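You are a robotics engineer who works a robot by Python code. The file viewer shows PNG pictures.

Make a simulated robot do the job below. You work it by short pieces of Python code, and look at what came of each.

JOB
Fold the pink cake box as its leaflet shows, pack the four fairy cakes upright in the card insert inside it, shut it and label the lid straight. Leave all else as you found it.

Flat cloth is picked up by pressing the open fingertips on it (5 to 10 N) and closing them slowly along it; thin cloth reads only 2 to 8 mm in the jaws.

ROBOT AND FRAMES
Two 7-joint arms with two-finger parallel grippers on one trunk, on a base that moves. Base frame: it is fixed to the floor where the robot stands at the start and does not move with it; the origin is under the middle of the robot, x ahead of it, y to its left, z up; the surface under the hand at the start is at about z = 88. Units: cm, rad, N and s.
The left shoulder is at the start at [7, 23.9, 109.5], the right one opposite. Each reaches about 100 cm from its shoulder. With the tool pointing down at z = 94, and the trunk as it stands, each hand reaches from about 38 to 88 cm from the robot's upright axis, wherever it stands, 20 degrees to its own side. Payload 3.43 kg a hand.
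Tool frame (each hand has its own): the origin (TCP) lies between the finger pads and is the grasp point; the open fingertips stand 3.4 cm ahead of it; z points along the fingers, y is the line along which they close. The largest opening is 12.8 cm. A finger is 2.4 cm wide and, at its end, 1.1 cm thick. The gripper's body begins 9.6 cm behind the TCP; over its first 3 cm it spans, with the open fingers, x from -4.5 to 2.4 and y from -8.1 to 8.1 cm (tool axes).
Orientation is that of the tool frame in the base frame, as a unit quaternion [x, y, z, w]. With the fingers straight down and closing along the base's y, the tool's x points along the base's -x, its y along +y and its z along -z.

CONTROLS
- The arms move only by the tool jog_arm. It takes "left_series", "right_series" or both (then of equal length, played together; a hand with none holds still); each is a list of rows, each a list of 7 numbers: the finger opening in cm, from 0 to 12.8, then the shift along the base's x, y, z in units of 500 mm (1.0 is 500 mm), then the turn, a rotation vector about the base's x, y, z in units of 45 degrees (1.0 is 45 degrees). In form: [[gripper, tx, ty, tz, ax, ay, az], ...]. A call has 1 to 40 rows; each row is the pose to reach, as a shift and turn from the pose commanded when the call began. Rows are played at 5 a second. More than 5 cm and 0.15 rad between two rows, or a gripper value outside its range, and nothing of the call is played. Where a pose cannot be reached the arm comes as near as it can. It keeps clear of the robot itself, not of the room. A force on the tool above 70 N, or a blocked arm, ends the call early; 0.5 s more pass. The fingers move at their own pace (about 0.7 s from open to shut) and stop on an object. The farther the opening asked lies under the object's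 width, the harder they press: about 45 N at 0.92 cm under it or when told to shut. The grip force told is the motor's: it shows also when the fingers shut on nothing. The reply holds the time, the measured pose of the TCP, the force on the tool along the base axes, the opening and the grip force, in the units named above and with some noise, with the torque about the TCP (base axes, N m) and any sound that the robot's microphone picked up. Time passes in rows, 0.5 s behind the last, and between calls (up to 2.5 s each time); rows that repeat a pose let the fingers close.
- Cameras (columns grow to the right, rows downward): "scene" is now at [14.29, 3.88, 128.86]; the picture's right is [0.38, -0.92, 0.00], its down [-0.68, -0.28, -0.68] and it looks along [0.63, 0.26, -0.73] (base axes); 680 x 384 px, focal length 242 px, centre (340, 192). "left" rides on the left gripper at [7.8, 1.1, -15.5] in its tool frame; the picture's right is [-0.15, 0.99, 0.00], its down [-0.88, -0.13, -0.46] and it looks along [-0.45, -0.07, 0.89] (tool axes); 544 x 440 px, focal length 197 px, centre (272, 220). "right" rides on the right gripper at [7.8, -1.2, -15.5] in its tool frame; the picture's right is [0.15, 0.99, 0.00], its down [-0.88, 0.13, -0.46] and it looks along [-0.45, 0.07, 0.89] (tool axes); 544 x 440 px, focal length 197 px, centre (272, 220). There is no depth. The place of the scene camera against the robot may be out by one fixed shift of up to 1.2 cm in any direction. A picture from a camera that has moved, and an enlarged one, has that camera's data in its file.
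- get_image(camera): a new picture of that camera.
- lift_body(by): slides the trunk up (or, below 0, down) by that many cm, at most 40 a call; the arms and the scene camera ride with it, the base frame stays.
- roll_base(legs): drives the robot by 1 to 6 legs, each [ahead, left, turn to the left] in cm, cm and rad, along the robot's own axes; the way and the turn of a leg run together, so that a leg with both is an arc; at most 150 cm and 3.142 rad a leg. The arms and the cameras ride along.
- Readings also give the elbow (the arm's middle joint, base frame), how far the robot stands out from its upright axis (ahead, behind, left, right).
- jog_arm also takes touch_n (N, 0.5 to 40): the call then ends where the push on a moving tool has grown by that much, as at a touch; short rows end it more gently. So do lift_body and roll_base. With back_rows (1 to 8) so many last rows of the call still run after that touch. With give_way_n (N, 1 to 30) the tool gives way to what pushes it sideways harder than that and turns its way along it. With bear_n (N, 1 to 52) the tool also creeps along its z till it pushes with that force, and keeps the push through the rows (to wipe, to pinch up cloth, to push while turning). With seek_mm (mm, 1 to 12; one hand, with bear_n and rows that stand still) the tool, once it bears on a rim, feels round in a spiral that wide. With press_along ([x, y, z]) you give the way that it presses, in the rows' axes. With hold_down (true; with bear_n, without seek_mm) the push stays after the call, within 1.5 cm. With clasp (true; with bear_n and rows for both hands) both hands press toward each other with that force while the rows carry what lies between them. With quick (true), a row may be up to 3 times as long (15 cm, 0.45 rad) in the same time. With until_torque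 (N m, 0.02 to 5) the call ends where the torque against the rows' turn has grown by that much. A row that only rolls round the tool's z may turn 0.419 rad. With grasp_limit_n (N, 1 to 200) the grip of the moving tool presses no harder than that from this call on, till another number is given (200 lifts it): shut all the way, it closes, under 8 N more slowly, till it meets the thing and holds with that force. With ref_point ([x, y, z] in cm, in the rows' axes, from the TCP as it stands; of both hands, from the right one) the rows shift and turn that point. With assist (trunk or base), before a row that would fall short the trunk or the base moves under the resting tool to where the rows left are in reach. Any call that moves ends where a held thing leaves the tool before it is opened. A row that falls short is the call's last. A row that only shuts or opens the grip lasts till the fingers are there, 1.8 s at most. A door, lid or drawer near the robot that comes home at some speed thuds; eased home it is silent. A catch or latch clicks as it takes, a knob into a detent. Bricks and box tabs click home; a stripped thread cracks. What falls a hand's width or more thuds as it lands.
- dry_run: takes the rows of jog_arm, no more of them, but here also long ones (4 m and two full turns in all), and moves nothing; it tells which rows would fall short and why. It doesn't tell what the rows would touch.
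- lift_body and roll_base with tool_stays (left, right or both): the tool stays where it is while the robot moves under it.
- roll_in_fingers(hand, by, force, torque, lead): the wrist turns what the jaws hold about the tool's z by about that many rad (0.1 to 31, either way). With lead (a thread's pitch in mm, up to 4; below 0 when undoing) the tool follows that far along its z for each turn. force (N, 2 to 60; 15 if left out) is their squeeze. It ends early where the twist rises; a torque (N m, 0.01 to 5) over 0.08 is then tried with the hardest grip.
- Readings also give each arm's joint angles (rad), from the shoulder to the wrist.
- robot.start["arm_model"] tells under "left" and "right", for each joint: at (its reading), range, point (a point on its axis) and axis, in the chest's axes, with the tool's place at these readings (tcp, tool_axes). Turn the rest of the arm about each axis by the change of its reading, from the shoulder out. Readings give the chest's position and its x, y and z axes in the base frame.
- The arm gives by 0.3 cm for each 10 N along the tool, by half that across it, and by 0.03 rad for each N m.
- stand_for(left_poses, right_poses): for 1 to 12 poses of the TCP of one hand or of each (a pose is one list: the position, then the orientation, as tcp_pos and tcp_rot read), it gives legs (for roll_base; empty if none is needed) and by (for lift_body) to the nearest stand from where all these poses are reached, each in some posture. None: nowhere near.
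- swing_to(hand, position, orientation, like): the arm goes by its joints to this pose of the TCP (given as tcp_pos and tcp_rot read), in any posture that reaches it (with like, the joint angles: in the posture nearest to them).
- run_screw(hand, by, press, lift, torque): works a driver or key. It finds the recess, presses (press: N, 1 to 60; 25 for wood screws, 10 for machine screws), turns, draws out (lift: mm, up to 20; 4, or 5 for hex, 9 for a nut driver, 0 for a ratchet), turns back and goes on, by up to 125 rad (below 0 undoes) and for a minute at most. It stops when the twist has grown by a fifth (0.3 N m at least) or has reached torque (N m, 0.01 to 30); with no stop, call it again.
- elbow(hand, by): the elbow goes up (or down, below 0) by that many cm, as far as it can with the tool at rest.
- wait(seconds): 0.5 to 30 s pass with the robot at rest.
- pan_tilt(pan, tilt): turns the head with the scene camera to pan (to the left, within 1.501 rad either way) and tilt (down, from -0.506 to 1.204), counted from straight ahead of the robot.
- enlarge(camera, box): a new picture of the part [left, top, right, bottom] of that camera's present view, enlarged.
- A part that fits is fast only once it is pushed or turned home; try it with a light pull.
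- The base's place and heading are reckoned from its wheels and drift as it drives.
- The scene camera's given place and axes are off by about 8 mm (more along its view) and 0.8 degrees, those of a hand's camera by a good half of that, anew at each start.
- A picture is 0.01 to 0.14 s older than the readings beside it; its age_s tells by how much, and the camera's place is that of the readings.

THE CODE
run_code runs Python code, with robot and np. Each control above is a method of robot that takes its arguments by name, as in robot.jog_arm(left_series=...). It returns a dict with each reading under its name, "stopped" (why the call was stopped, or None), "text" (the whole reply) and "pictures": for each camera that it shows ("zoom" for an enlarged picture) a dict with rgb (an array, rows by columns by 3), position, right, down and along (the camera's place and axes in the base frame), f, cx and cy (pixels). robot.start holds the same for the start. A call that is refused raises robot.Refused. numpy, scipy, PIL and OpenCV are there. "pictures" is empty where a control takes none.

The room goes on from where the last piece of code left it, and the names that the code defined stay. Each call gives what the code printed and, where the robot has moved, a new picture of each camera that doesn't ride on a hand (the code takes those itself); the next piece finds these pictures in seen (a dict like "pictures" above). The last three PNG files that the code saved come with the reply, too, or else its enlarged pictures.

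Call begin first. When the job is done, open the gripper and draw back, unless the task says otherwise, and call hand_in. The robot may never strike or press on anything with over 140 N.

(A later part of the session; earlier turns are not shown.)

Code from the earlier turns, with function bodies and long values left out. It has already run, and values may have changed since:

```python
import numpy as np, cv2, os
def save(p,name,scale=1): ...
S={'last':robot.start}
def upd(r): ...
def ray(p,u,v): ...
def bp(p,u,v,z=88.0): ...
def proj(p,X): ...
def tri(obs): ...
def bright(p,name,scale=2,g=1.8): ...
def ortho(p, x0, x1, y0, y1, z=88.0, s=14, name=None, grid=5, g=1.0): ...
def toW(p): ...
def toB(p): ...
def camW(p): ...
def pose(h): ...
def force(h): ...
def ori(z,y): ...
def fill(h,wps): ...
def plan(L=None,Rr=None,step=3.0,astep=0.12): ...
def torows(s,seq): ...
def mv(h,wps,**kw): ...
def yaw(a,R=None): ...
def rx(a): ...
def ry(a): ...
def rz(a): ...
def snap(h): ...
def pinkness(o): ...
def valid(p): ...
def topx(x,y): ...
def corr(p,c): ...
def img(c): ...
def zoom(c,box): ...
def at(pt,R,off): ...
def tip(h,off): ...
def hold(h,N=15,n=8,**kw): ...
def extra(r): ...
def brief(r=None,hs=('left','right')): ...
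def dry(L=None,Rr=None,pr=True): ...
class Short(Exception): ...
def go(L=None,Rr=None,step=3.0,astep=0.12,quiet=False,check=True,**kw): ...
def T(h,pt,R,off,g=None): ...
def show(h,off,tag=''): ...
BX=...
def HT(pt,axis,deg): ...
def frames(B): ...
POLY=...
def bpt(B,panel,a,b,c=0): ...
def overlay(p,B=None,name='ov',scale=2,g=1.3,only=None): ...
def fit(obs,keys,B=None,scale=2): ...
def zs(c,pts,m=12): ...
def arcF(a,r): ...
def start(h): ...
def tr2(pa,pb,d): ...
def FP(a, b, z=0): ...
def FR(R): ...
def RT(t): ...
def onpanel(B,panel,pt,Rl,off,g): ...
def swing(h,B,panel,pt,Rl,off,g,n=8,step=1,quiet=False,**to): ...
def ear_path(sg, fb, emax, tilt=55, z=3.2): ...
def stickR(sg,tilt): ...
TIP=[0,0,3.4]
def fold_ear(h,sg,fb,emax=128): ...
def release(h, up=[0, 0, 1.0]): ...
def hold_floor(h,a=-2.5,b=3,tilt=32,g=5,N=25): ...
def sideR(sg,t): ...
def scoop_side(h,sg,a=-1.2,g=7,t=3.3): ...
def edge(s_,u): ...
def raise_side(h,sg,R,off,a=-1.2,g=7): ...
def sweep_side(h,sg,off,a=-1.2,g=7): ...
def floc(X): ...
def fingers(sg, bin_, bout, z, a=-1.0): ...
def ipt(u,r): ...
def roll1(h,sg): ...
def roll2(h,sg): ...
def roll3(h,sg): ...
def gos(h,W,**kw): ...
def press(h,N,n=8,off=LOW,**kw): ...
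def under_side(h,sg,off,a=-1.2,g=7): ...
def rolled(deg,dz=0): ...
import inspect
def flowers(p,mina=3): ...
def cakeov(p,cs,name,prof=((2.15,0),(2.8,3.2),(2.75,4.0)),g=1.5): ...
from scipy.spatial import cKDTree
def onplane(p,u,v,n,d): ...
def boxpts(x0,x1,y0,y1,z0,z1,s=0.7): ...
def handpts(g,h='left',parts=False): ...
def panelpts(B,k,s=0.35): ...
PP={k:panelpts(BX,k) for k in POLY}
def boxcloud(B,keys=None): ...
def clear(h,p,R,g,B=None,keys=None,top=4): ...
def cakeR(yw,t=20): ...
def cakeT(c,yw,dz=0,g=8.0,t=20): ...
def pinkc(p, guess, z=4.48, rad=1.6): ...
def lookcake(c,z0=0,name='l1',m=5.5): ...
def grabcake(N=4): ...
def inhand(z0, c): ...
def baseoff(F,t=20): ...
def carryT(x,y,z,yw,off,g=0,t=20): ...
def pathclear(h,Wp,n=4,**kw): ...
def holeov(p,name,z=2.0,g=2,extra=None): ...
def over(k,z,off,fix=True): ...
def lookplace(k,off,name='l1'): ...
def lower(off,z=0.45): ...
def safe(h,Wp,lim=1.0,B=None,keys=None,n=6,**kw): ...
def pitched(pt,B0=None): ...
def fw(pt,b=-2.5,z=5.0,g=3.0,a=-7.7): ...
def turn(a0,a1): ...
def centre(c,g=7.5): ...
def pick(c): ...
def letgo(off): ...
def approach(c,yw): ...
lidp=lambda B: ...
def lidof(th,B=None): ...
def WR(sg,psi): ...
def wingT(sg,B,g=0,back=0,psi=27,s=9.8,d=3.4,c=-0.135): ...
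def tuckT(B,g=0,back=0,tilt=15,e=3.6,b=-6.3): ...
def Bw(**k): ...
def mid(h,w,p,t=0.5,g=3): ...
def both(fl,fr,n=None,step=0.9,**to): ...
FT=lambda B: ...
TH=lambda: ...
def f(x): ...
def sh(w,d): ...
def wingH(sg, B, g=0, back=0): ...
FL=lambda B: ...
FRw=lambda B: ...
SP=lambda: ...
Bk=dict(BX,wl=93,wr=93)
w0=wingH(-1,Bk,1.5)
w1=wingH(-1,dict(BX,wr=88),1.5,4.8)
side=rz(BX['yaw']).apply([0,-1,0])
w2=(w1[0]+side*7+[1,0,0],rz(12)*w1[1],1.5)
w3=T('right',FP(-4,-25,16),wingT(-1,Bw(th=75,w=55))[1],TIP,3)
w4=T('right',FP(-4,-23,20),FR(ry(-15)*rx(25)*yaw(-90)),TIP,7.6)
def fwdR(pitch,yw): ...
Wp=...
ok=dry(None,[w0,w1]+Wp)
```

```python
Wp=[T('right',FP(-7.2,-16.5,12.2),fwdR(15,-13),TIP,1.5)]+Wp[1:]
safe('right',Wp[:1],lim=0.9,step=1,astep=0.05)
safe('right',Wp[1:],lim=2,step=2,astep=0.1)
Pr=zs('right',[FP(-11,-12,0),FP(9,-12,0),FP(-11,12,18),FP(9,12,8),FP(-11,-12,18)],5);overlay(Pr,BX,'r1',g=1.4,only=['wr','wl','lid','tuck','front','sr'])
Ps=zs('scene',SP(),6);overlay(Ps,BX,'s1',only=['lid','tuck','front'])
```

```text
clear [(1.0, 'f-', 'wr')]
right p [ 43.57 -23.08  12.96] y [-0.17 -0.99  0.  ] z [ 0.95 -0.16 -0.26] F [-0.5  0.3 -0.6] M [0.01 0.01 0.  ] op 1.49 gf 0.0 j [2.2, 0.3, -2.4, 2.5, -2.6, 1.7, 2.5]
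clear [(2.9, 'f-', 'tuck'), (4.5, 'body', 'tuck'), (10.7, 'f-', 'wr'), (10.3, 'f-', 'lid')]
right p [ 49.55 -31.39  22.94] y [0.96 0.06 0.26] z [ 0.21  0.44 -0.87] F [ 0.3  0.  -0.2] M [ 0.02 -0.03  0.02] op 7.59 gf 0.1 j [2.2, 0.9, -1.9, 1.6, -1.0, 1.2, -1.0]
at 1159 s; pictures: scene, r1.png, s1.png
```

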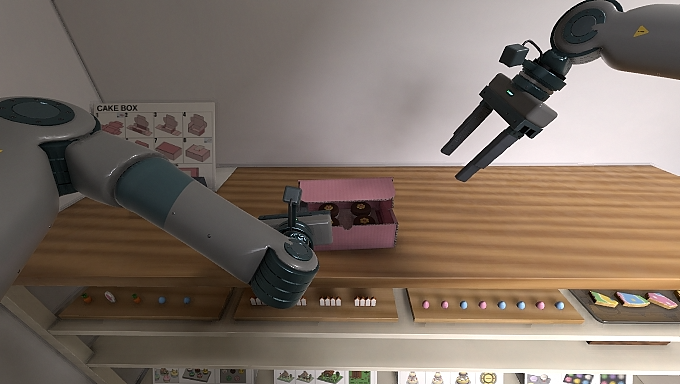

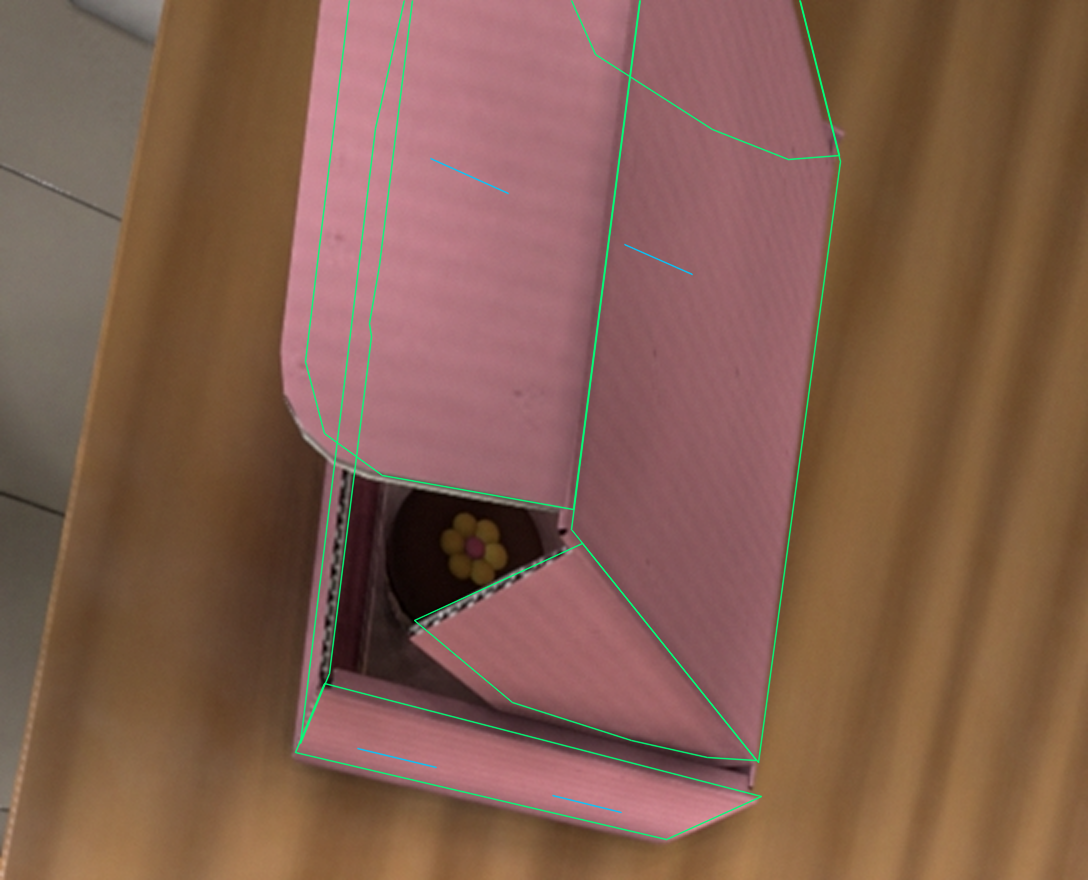

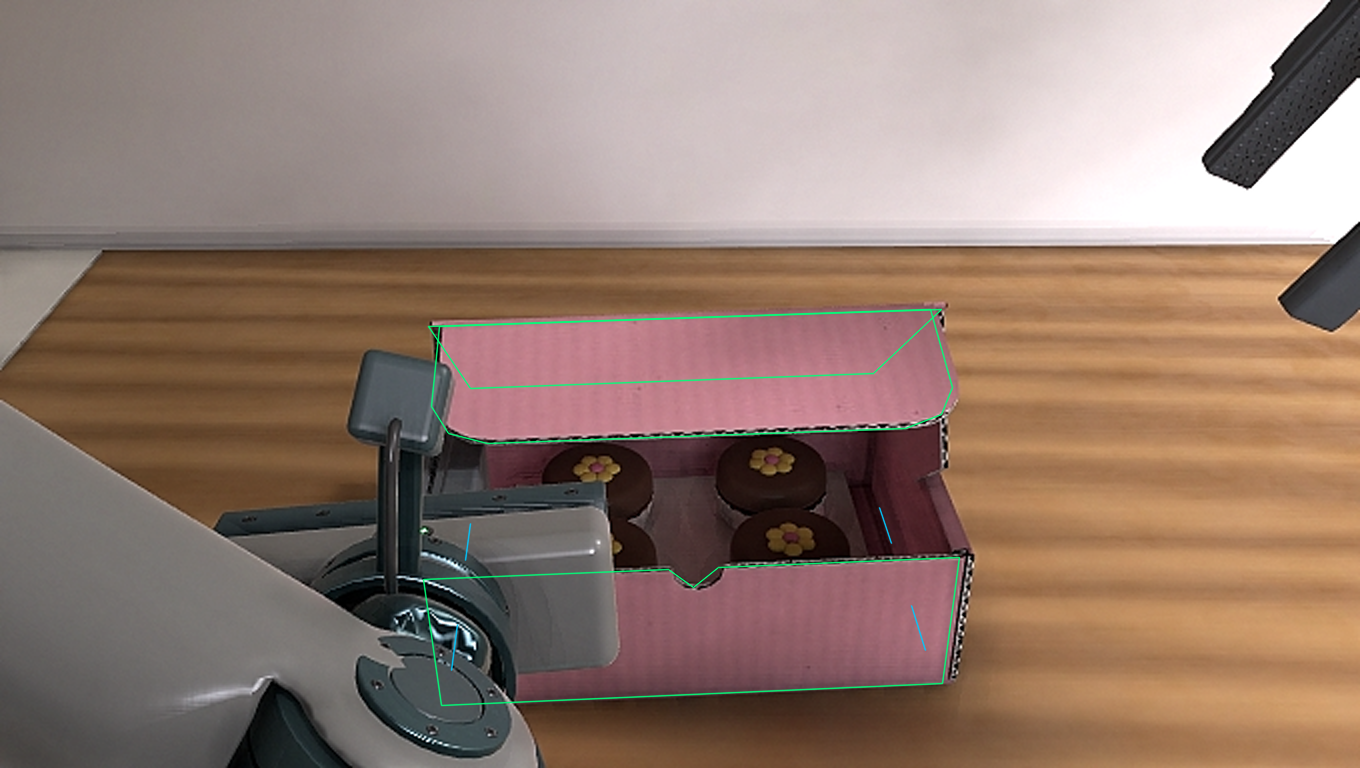

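```python
BX.update(x=52.85,tuck=54.5)
def vblock(B,b=-2.0,e1=4.4,e2=3.8,gap=0,back=0,gap2=None):
    P1=bpt(B,'lid',29.8-e1,b,-0.27-gap);P2=bpt(B,'tuck',29.8+e2,b,-0.27-(gap if gap2 is None else gap2))
    w=np.linalg.norm(P1-P2);y=(P1-P2)/w;x=rz(B['yaw']).apply([0,1,0]);z=np.cross(x,y)
    R=ori(z,y);return (at((P1+P2)/2-back*z,R,TIP),R,float(w))
for th,ph in((41,54.5),(36,80),(33,106),(20,106)):
    w=vblock(Bw(th=th,tuck=ph));print(th,ph,np.round(w[0],1),np.round(w[1].apply([0,0,1]),2),round(w[2],2))
if not dry(None,[vblock(BX,gap=0.5,back=5)]+[vblock(Bw(th=th,tuck=ph)) for th,ph in((41,54.5),(36,80),(33,106),(20,106))]): raise RuntimeError('reach')
def handgap(wl=None,wr=None):
    a=wl or (*pose('left'),S['last']['left_opening']);b=wr or (*pose('right'),S['last']['right_opening'])
    return round(float(cKDTree(a[1].apply(handpts(a[2],'left'))+a[0]).query(b[1].apply(handpts(b[2],'right'))+b[0])[0].min()),1)
print('hand gap',handgap(wr=vblock(BX,gap=0.5)))
if handgap(wr=vblock(BX,gap=0.5))<2: raise RuntimeError('hands')
safe('right',[vblock(BX,b=-8,gap=0.5,back=5),vblock(BX,gap=0.5,back=2)],lim=1.2,step=2)
go(Rr=[vblock(BX,gap=0.45)],step=0.4,touch_n=2.5)
save(zs('scene',SP(),6),'s1',2);bright(img('left'),'l1',2,1.5)
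```

```text
41 54.5 [50.1 -8.9 18.9] [-0.27 -0.02 -0.96] 7.54
36 80 [48.8 -9.  17.3] [ 0.01  0.   -1.  ] 6.64
33 106 [48.4 -9.  16.1] [ 0.26  0.02 -0.97] 5.39
20 106 [46.8 -9.1 13.1] [ 0.47  0.03 -0.88] 5.39
every row is in reach
hand gap 6.0
clear [(4.7, 'f-', 'tuck'), (2.5, 'f-', 'tuck')]
right p [50.64 -8.97 21.19] y [ 0.96  0.05 -0.27] z [-0.27 -0.02 -0.96] F [-0.1 -0.3 -0.4] M [0.01 0.02 0.01] op 7.92 gf 0.1 j [2.0, 0.0, -2.0, 0.8, -0.8, 1.8, -0.9]
right p [50.24 -8.96 19.4 ] y [ 0.96  0.06 -0.27] z [-0.27 -0.02 -0.96] F [-0.  -0.2  1.2] M [0.01 0.01 0.02] op 7.92 gf 0.1 j [2.0, 0.1, -2.0, 0.9, -0.8, 1.8, -0.8]
at 1165 s; pictures: scene, s1.png, l1.png
```

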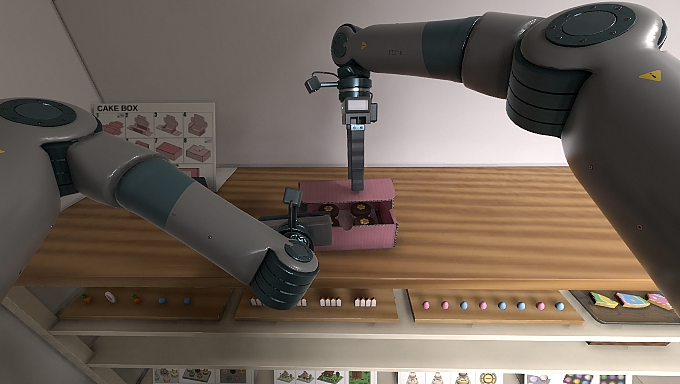

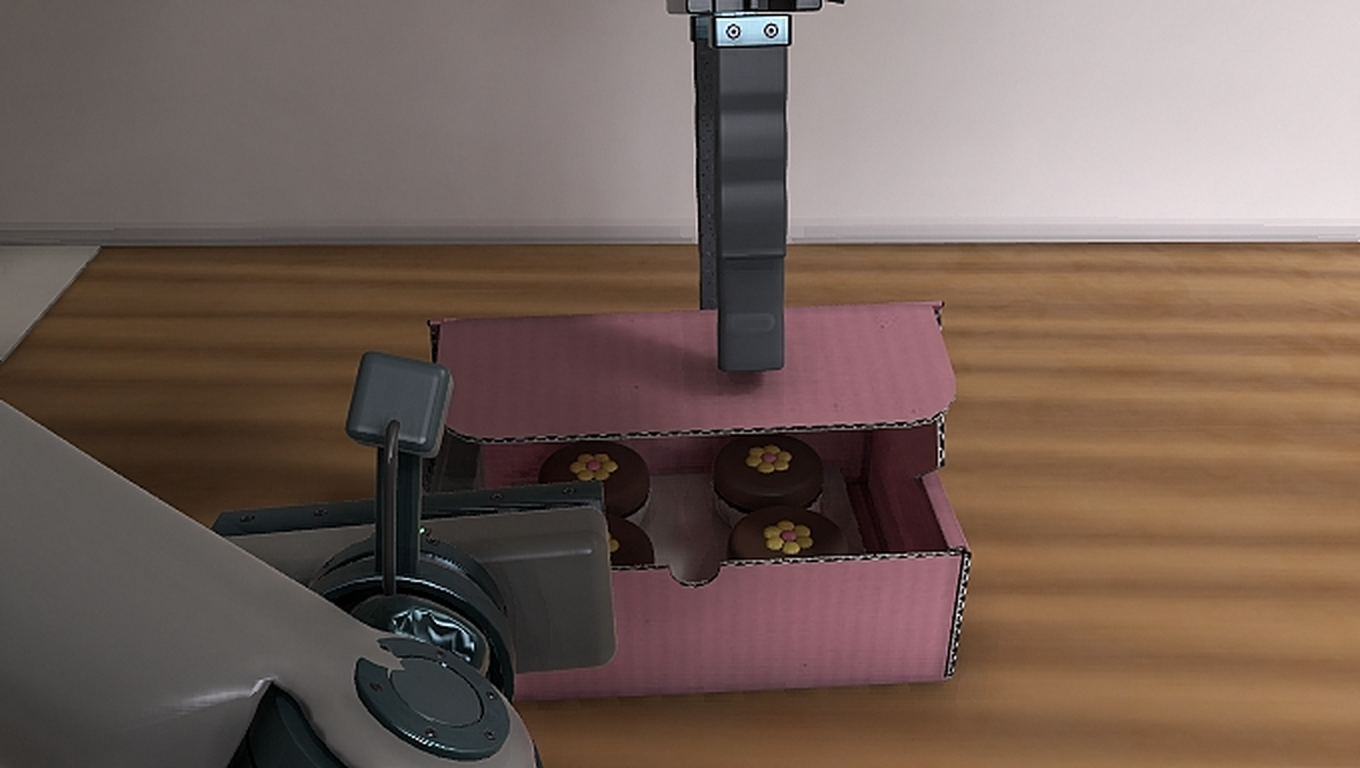

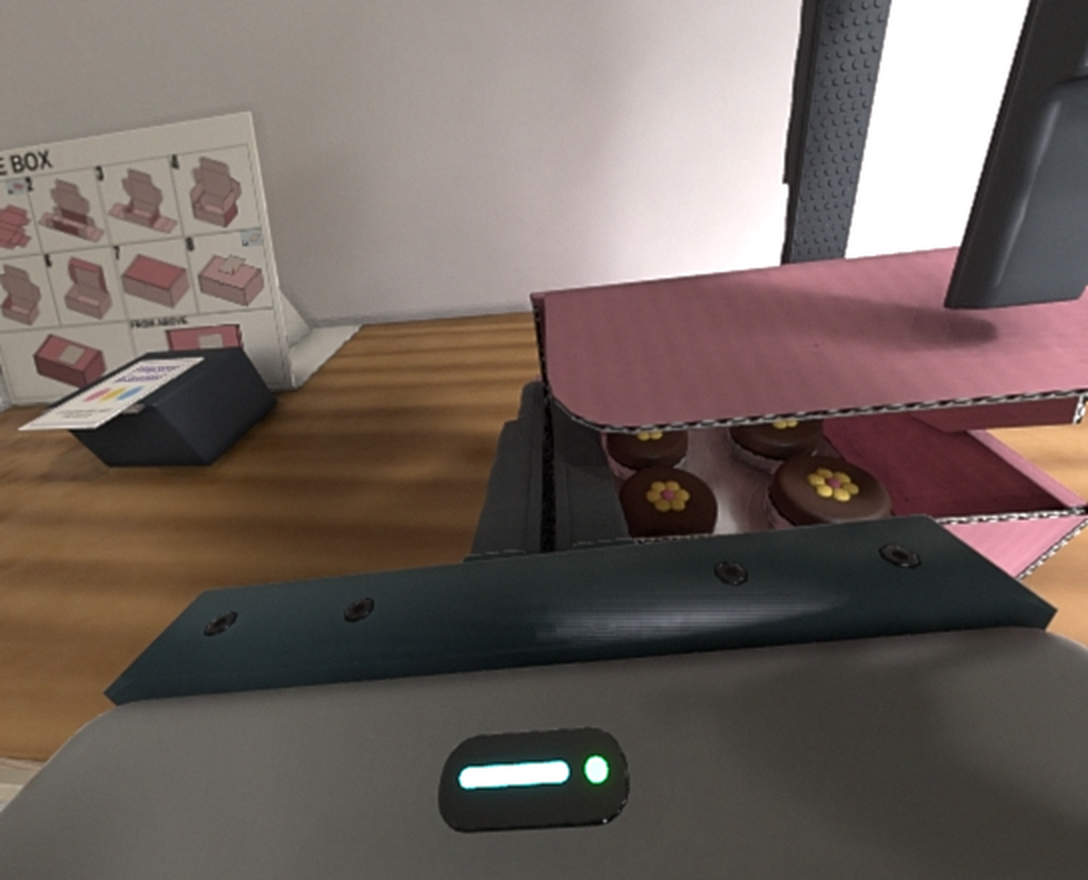

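```python
w0=wingH(1,dict(Bk,x=52.94),1.5);w1=wingH(1,dict(BX,x=52.94,wl=88),1.5,4.8)
view=T('left',FP(-8,21,9.5),FR(rx(-80)*yaw(90)),TIP,4)
Wp=[T('left',FP(-7.2,16.5,12.2),fwdR(15,13),TIP,1.5),T('left',FP(-4,22,11),fwdR(27,17),TIP,1.5),T('left',FP(-3,26,14),fwdR(42,5),TIP,3),T('left',FP(-5,25,16),wingT(1,Bw(th=75,w=55))[1],TIP,3),T('left',FP(-7,22,14),FR(rx(-45)*yaw(90)),TIP,4),view]
if not dry([w0,w1]+Wp): raise RuntimeError('reach')
go(L=[(w0[0],w0[1],0.8),w0,w0],quiet=True)
brief()
go(L=[w1],step=0.7)
save(zs('scene',SP(),6),'s1',2);bright(img('left'),'l1',2,1.5)
pathclear('left',Wp,n=6);print([handgap(wl=w) for w in Wp])
```

```text
every row is in reach
left p [47.07  3.15 12.21] y [ 0.09 -1.    0.03] z [ 0.97  0.08 -0.21] F [-1.1 -1.   0.3] M [0.01 0.04 0.02] op 1.51 gf 0.0 j [1.9, 0.4, -2.1, 2.3, -2.8, 1.8, 2.2]
right p [50.19 -8.96 19.4 ] y [ 0.96  0.06 -0.27] z [-0.27 -0.02 -0.96] F [0.6 0.5 1.6] M [ 0.04 -0.09  0.02] op 7.92 gf 0.6 j [2.0, 0.1, -2.0, 0.9, -0.8, 1.8, -0.8]
left p [42.43  3.31 13.2 ] y [ 0.04 -1.   -0.03] z [ 0.98  0.04 -0.21] F [-0.4 -0.8 -0.1] M [-0.04  0.03  0.  ] op 1.51 gf 0.1 j [1.9, 0.3, -2.1, 2.5, -2.8, 1.9, 2.2]
clear [(0.9, 'f+', 'wl'), (2.9, 'f+', 'tuck'), (4.6, 'body', 'tuck'), (10.8, 'f+', 'wl'), (10.6, 'f+', 'tuck'), (5.6, 'body', 'counter')]
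[10.8, 12.5, 15.7, 16.6, 19.4, 22.7]
at 1168 s; pictures: scene, s1.png, l1.png
```

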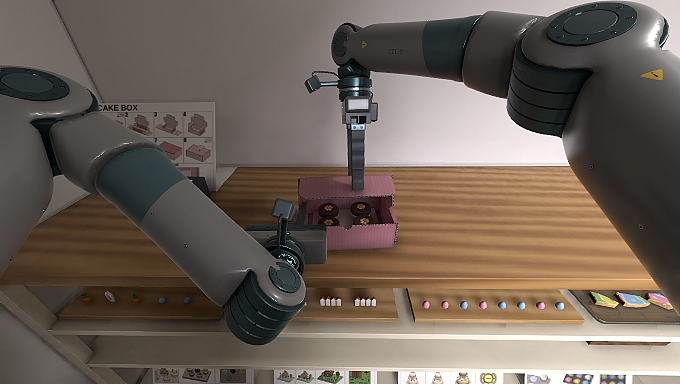

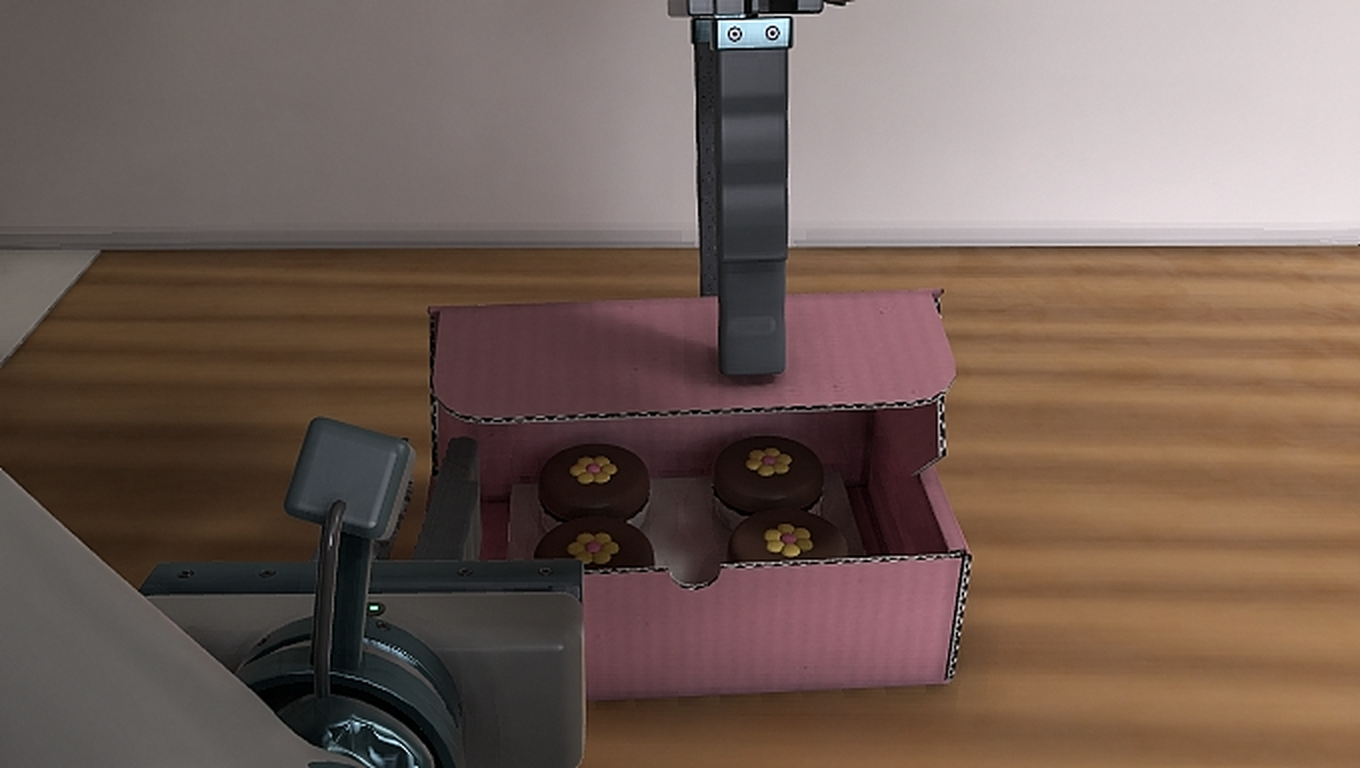

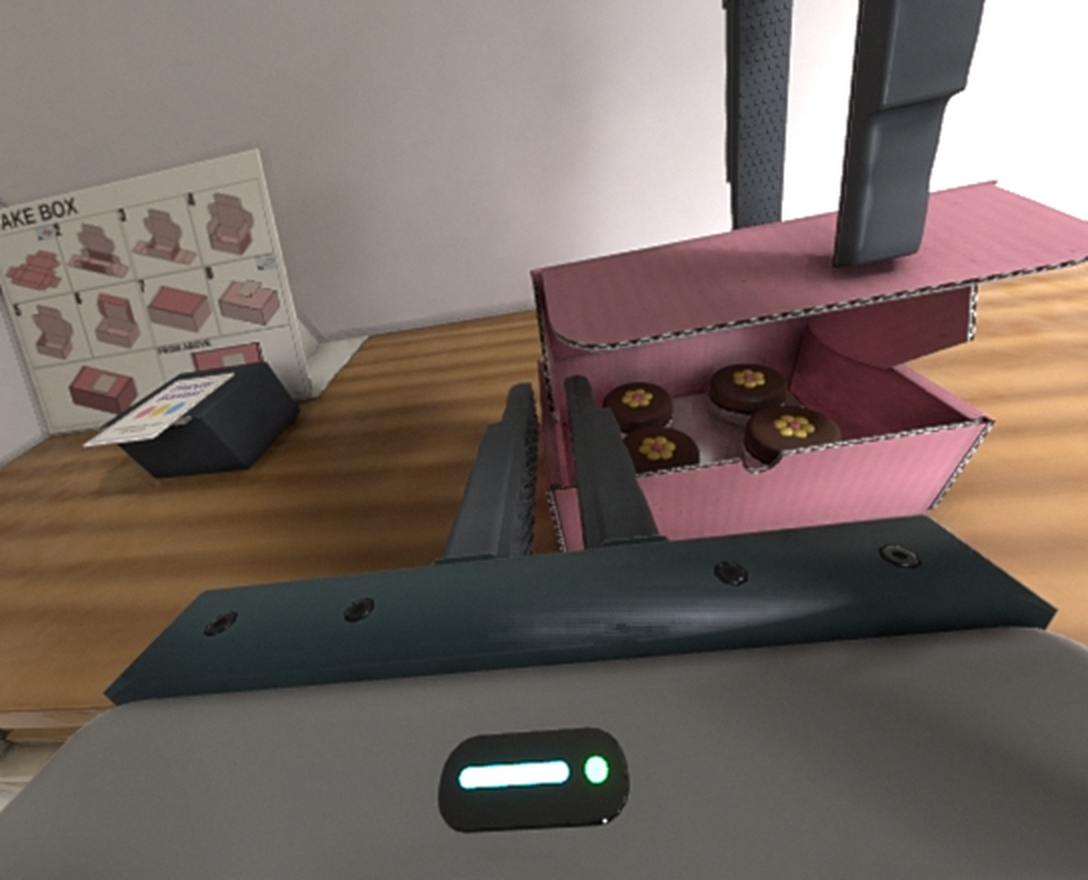

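```python
BX['lid']=lidof(43.5)
safe('left',Wp[:1],lim=0.7,step=1,astep=0.05)
safe('left',Wp[1:],lim=2,step=2,astep=0.1)
VP=lambda:[FP(-12,11,3),FP(9,11,3),FP(-12,11,20),FP(9,11,20),FP(-12,-3,20)]
def lookside(name='l1',only=['wl','lid','tuck','front','sl']):
    P_=zs('left',VP(),3);overlay(P_,BX,name,g=1.7,only=only);return P_
Pl=lookside();Ps=zs('scene',SP(),6);overlay(Ps,BX,'s1',only=['lid','tuck','front'])
```

```text
clear [(0.9, 'f+', 'wl')]
left p [41.71  8.26 13.02] y [ 0.28 -0.96 -0.  ] z [ 0.93  0.27 -0.26] F [-0.8 -1.   0. ] M [ 0.02  0.01 -0.01] op 1.51 gf 0.1 j [2.1, 0.3, -2.2, 2.5, -2.5, 2.0, 2.5]
clear [(3.0, 'f+', 'wl'), (4.6, 'body', 'tuck'), (10.8, 'f+', 'wl'), (10.7, 'f+', 'tuck'), (5.6, 'body', 'counter')]
left p [43.51 16.95  9.95] y [-1.   -0.06  0.  ] z [ 0.06 -0.98 -0.17] F [-0.2  0.3  0.1] M [0.01 0.01 0.01] op 4.05 gf 0.0 j [1.4, 1.1, -1.6, 1.7, -0.2, 0.9, -1.6]
at 1178 s; pictures: scene, l1.png, s1.png
```

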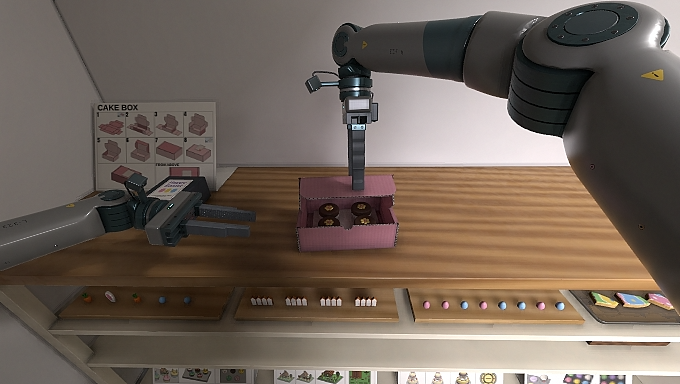

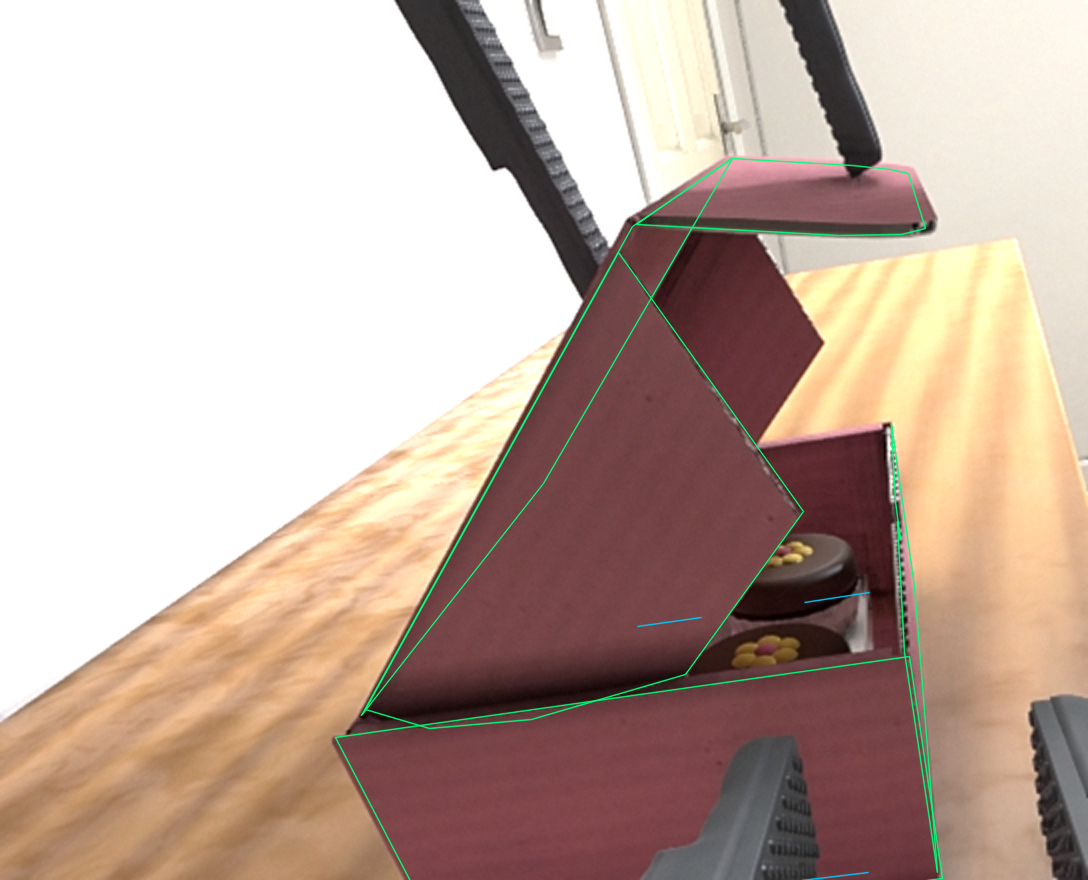

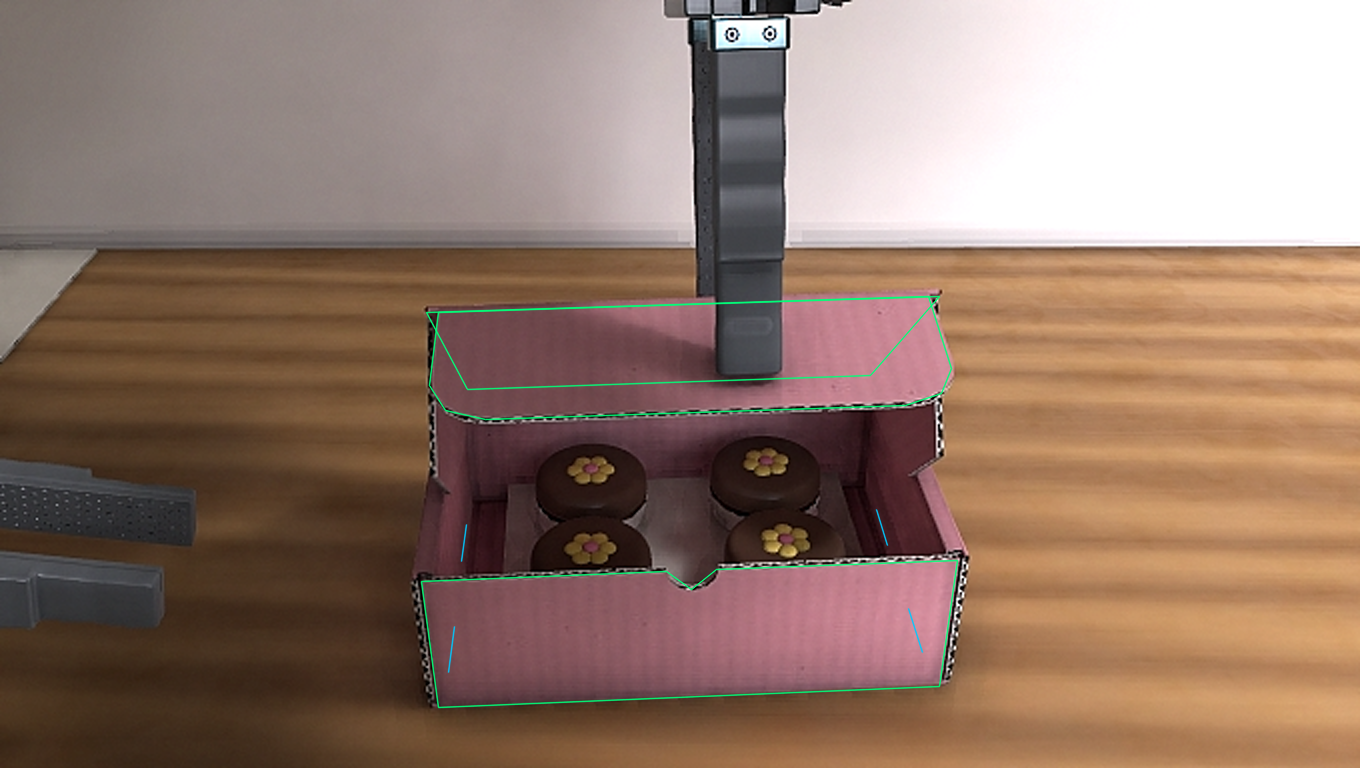

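```python
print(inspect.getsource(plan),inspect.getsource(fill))
POLY['tuck']=[(29.8,-10),(34.4,-10),(35.8,-9.3),(36.45,-7.8),(36.45,7.8),(35.8,9.3),(34.4,10),(29.8,10)];PP['tuck']=panelpts(BX,'tuck')
def vstep(th,ph,**k):
    B=Bw(th=th,tuck=ph);w=vblock(B,**k)
    go(Rr=[w,w],step=1.2,astep=0.15,grasp_limit_n=20);BX.update(B)
vstep(42,58);vstep(40,69);vstep(38,79)
Pl=lookside();Ps=zs('scene',SP(),6);overlay(Ps,BX,'s1',only=['lid','tuck','front'])
```

```text
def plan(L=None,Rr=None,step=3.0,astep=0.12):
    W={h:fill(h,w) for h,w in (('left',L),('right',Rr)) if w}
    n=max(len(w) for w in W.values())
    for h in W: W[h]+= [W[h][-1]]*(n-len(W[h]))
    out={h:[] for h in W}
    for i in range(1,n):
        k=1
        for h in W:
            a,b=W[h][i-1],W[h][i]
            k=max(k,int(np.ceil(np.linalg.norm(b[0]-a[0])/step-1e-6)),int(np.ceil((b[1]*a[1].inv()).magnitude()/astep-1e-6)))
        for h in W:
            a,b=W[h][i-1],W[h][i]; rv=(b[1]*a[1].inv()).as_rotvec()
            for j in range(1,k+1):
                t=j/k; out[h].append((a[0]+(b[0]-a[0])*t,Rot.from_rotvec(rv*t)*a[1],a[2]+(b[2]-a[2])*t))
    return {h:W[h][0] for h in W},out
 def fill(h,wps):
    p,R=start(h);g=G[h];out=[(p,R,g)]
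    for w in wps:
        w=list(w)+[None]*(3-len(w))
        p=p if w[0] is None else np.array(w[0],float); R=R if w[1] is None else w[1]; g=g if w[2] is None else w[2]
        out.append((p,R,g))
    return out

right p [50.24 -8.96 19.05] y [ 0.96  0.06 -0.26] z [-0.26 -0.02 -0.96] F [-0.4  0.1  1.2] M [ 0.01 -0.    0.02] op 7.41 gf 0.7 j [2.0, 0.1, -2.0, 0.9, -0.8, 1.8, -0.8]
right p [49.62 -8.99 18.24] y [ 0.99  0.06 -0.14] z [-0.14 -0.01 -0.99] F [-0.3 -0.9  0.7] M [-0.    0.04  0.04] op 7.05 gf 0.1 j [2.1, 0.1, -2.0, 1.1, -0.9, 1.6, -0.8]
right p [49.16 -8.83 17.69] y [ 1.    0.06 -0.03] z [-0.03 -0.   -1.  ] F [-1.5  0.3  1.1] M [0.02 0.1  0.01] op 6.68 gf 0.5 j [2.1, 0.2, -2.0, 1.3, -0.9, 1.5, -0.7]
at 1180 s; pictures: scene, l1.png, s1.png
```

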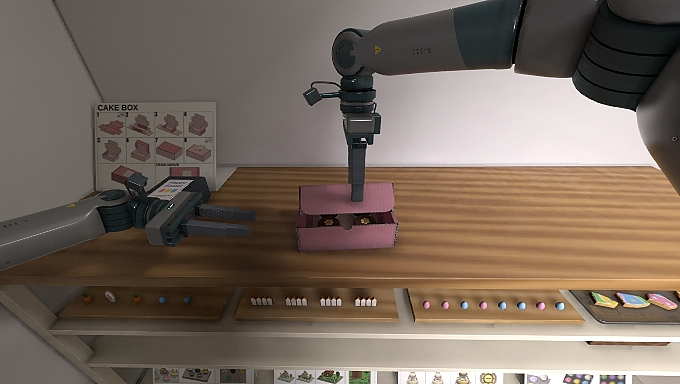

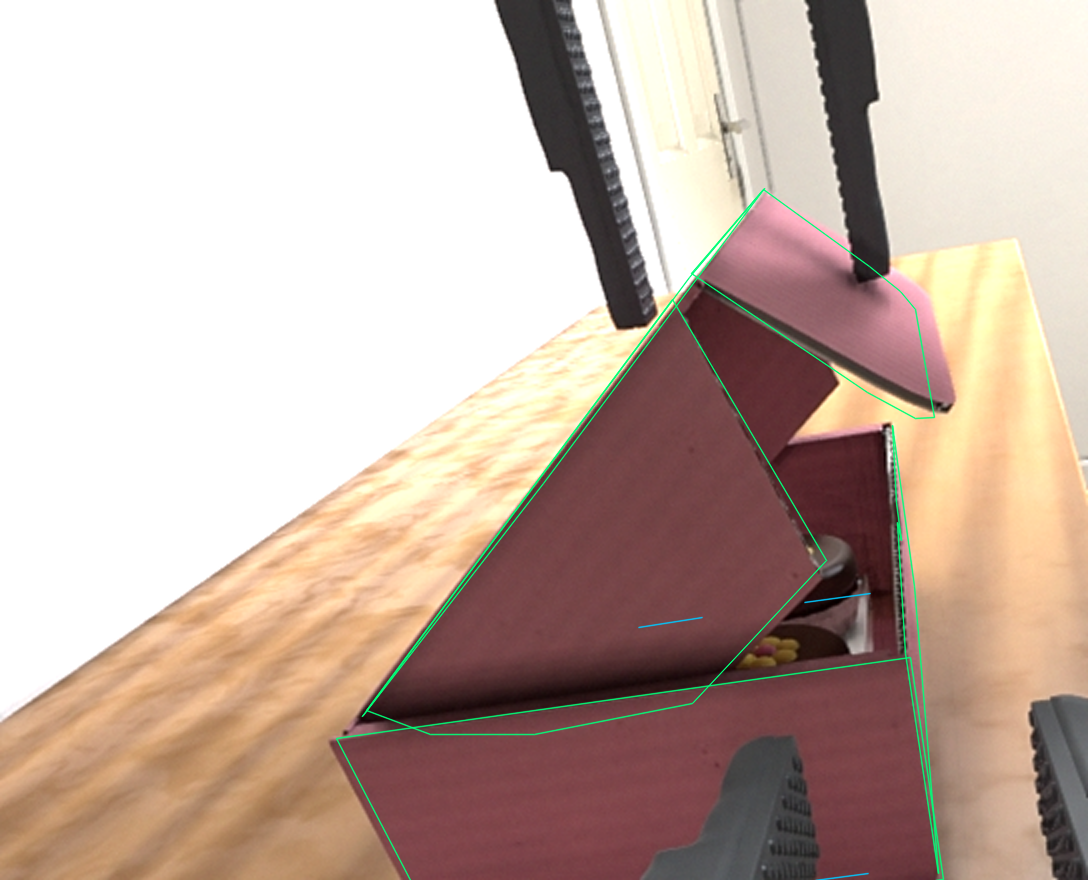

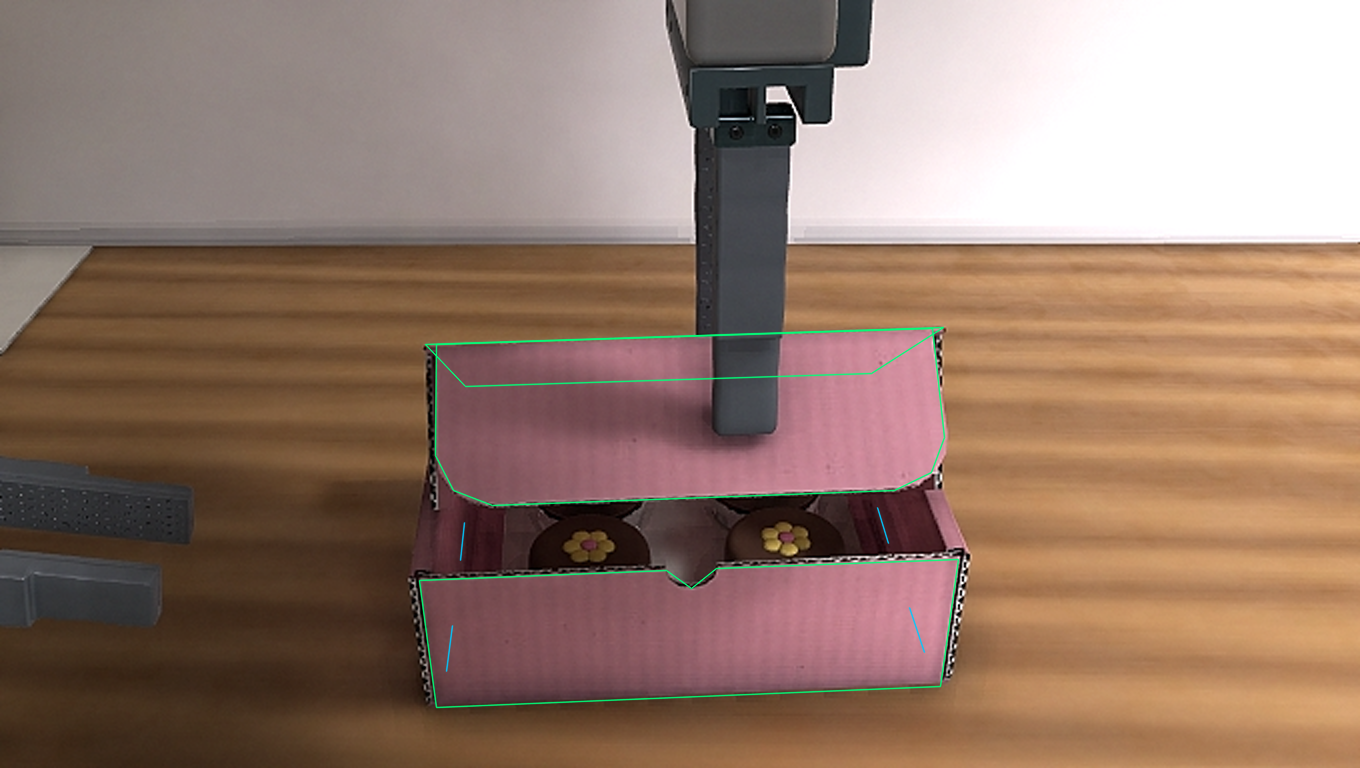

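```python
vstep(37,87);vstep(36,95);vstep(35,102)
Pl=lookside();Ps=zs('scene',SP(),6);overlay(Ps,BX,'s1',only=['lid','tuck','front'])
```

```text
right p [48.84 -8.98 17.32] y [1.   0.06 0.05] z [ 0.05  0.01 -1.  ] F [-1.6 -0.   2.8] M [-0.01  0.15  0.02] op 6.36 gf 0.8 j [2.2, 0.2, -2.0, 1.4, -1.0, 1.4, -0.6]
right p [48.74 -8.87 16.92] y [0.99 0.06 0.13] z [ 0.13  0.01 -0.99] F [-1.2 -0.   1.7] M [-0.09  0.04  0.01] op 5.99 gf 0.8 j [2.2, 0.2, -2.0, 1.5, -1.1, 1.3, -0.6]
right p [48.41 -9.03 16.68] y [0.98 0.06 0.19] z [ 0.19  0.02 -0.98] F [-1.6 -0.4  1.2] M [0.01 0.05 0.02] op 5.6 gf 0.0 j [2.2, 0.2, -2.0, 1.6, -1.1, 1.2, -0.5]
at 1182 s; pictures: scene, l1.png, s1.png
```

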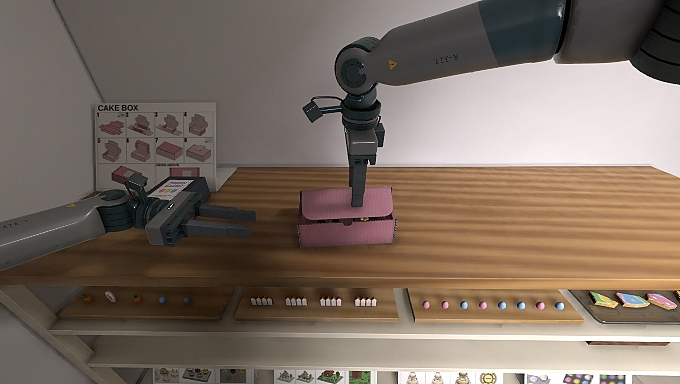

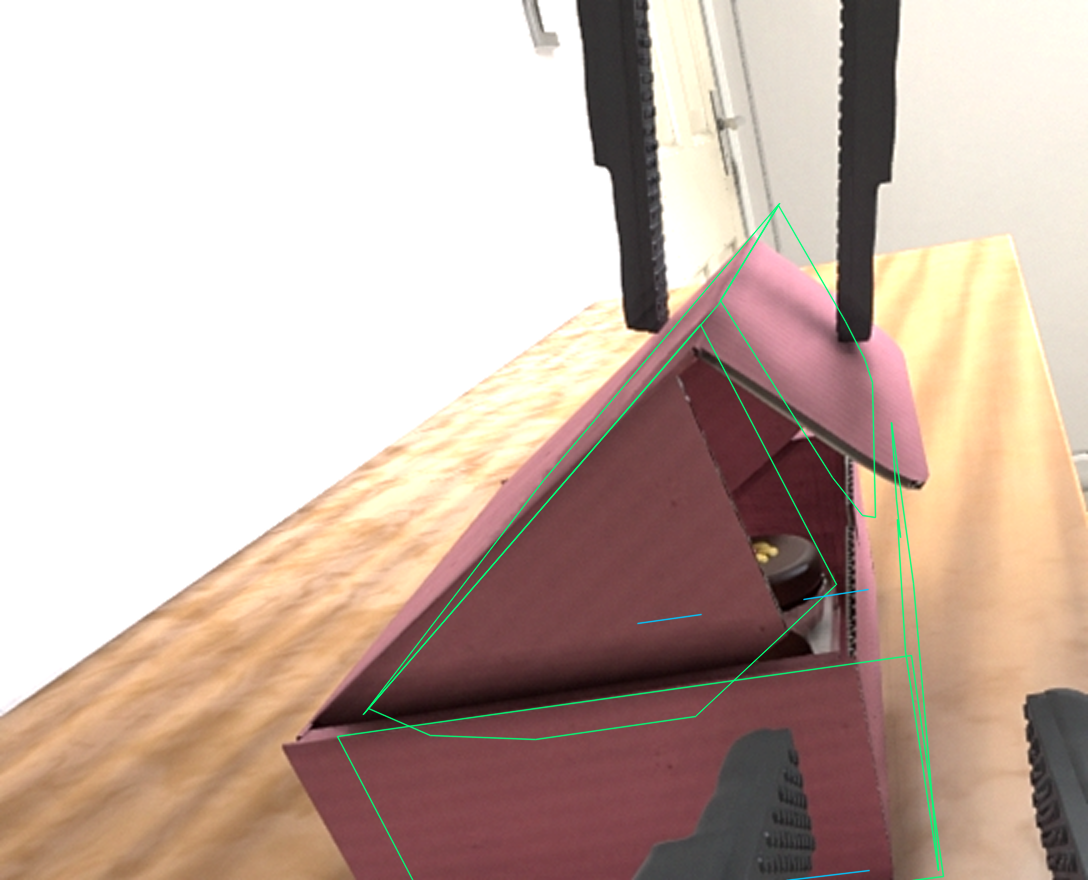

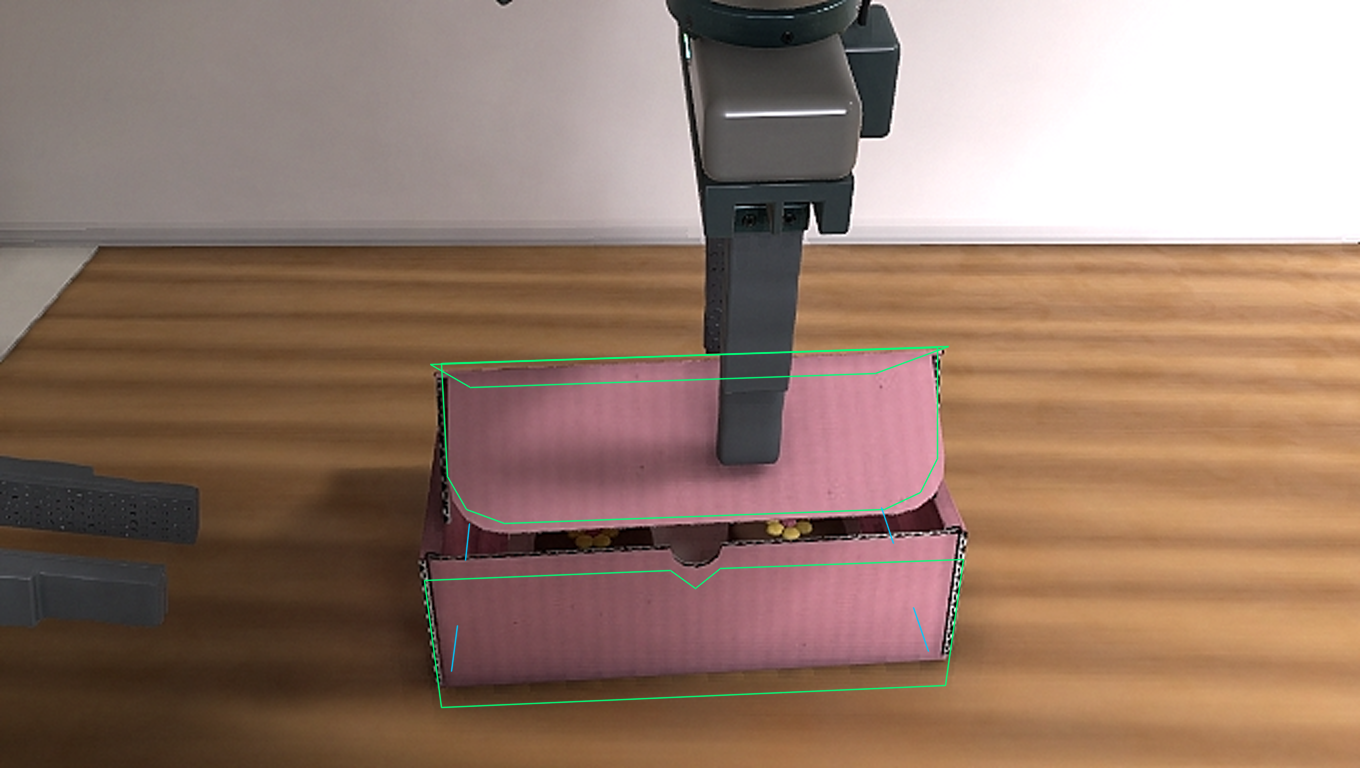

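```python
p,R=start('right')[:2]
go(Rr=[(p+[0.3,0,1.5],R,6.2),(p+[1.0,0,4],R,7.5),(p+[1.5,0,8],R,7.5)],step=0.4)
Pl=zs('left',[FP(-10,11,3),FP(12,11,3),FP(-10,11,20),FP(12,11,20),FP(-10,-3,20)],3);bright(Pl,'l1',2,1.7)
Ps=zs('scene',SP(),6);save(Ps,'s1',2)
```

```text
right p [50.22 -9.01 24.59] y [0.98 0.06 0.2 ] z [ 0.19  0.02 -0.98] F [0.1 0.6 0. ] M [ 0.02 -0.01  0.02] op 7.52 gf 0.1 j [2.2, 0.2, -2.0, 1.4, -1.0, 1.4, -0.6]
at 1187 s; pictures: scene, l1.png, s1.png
```

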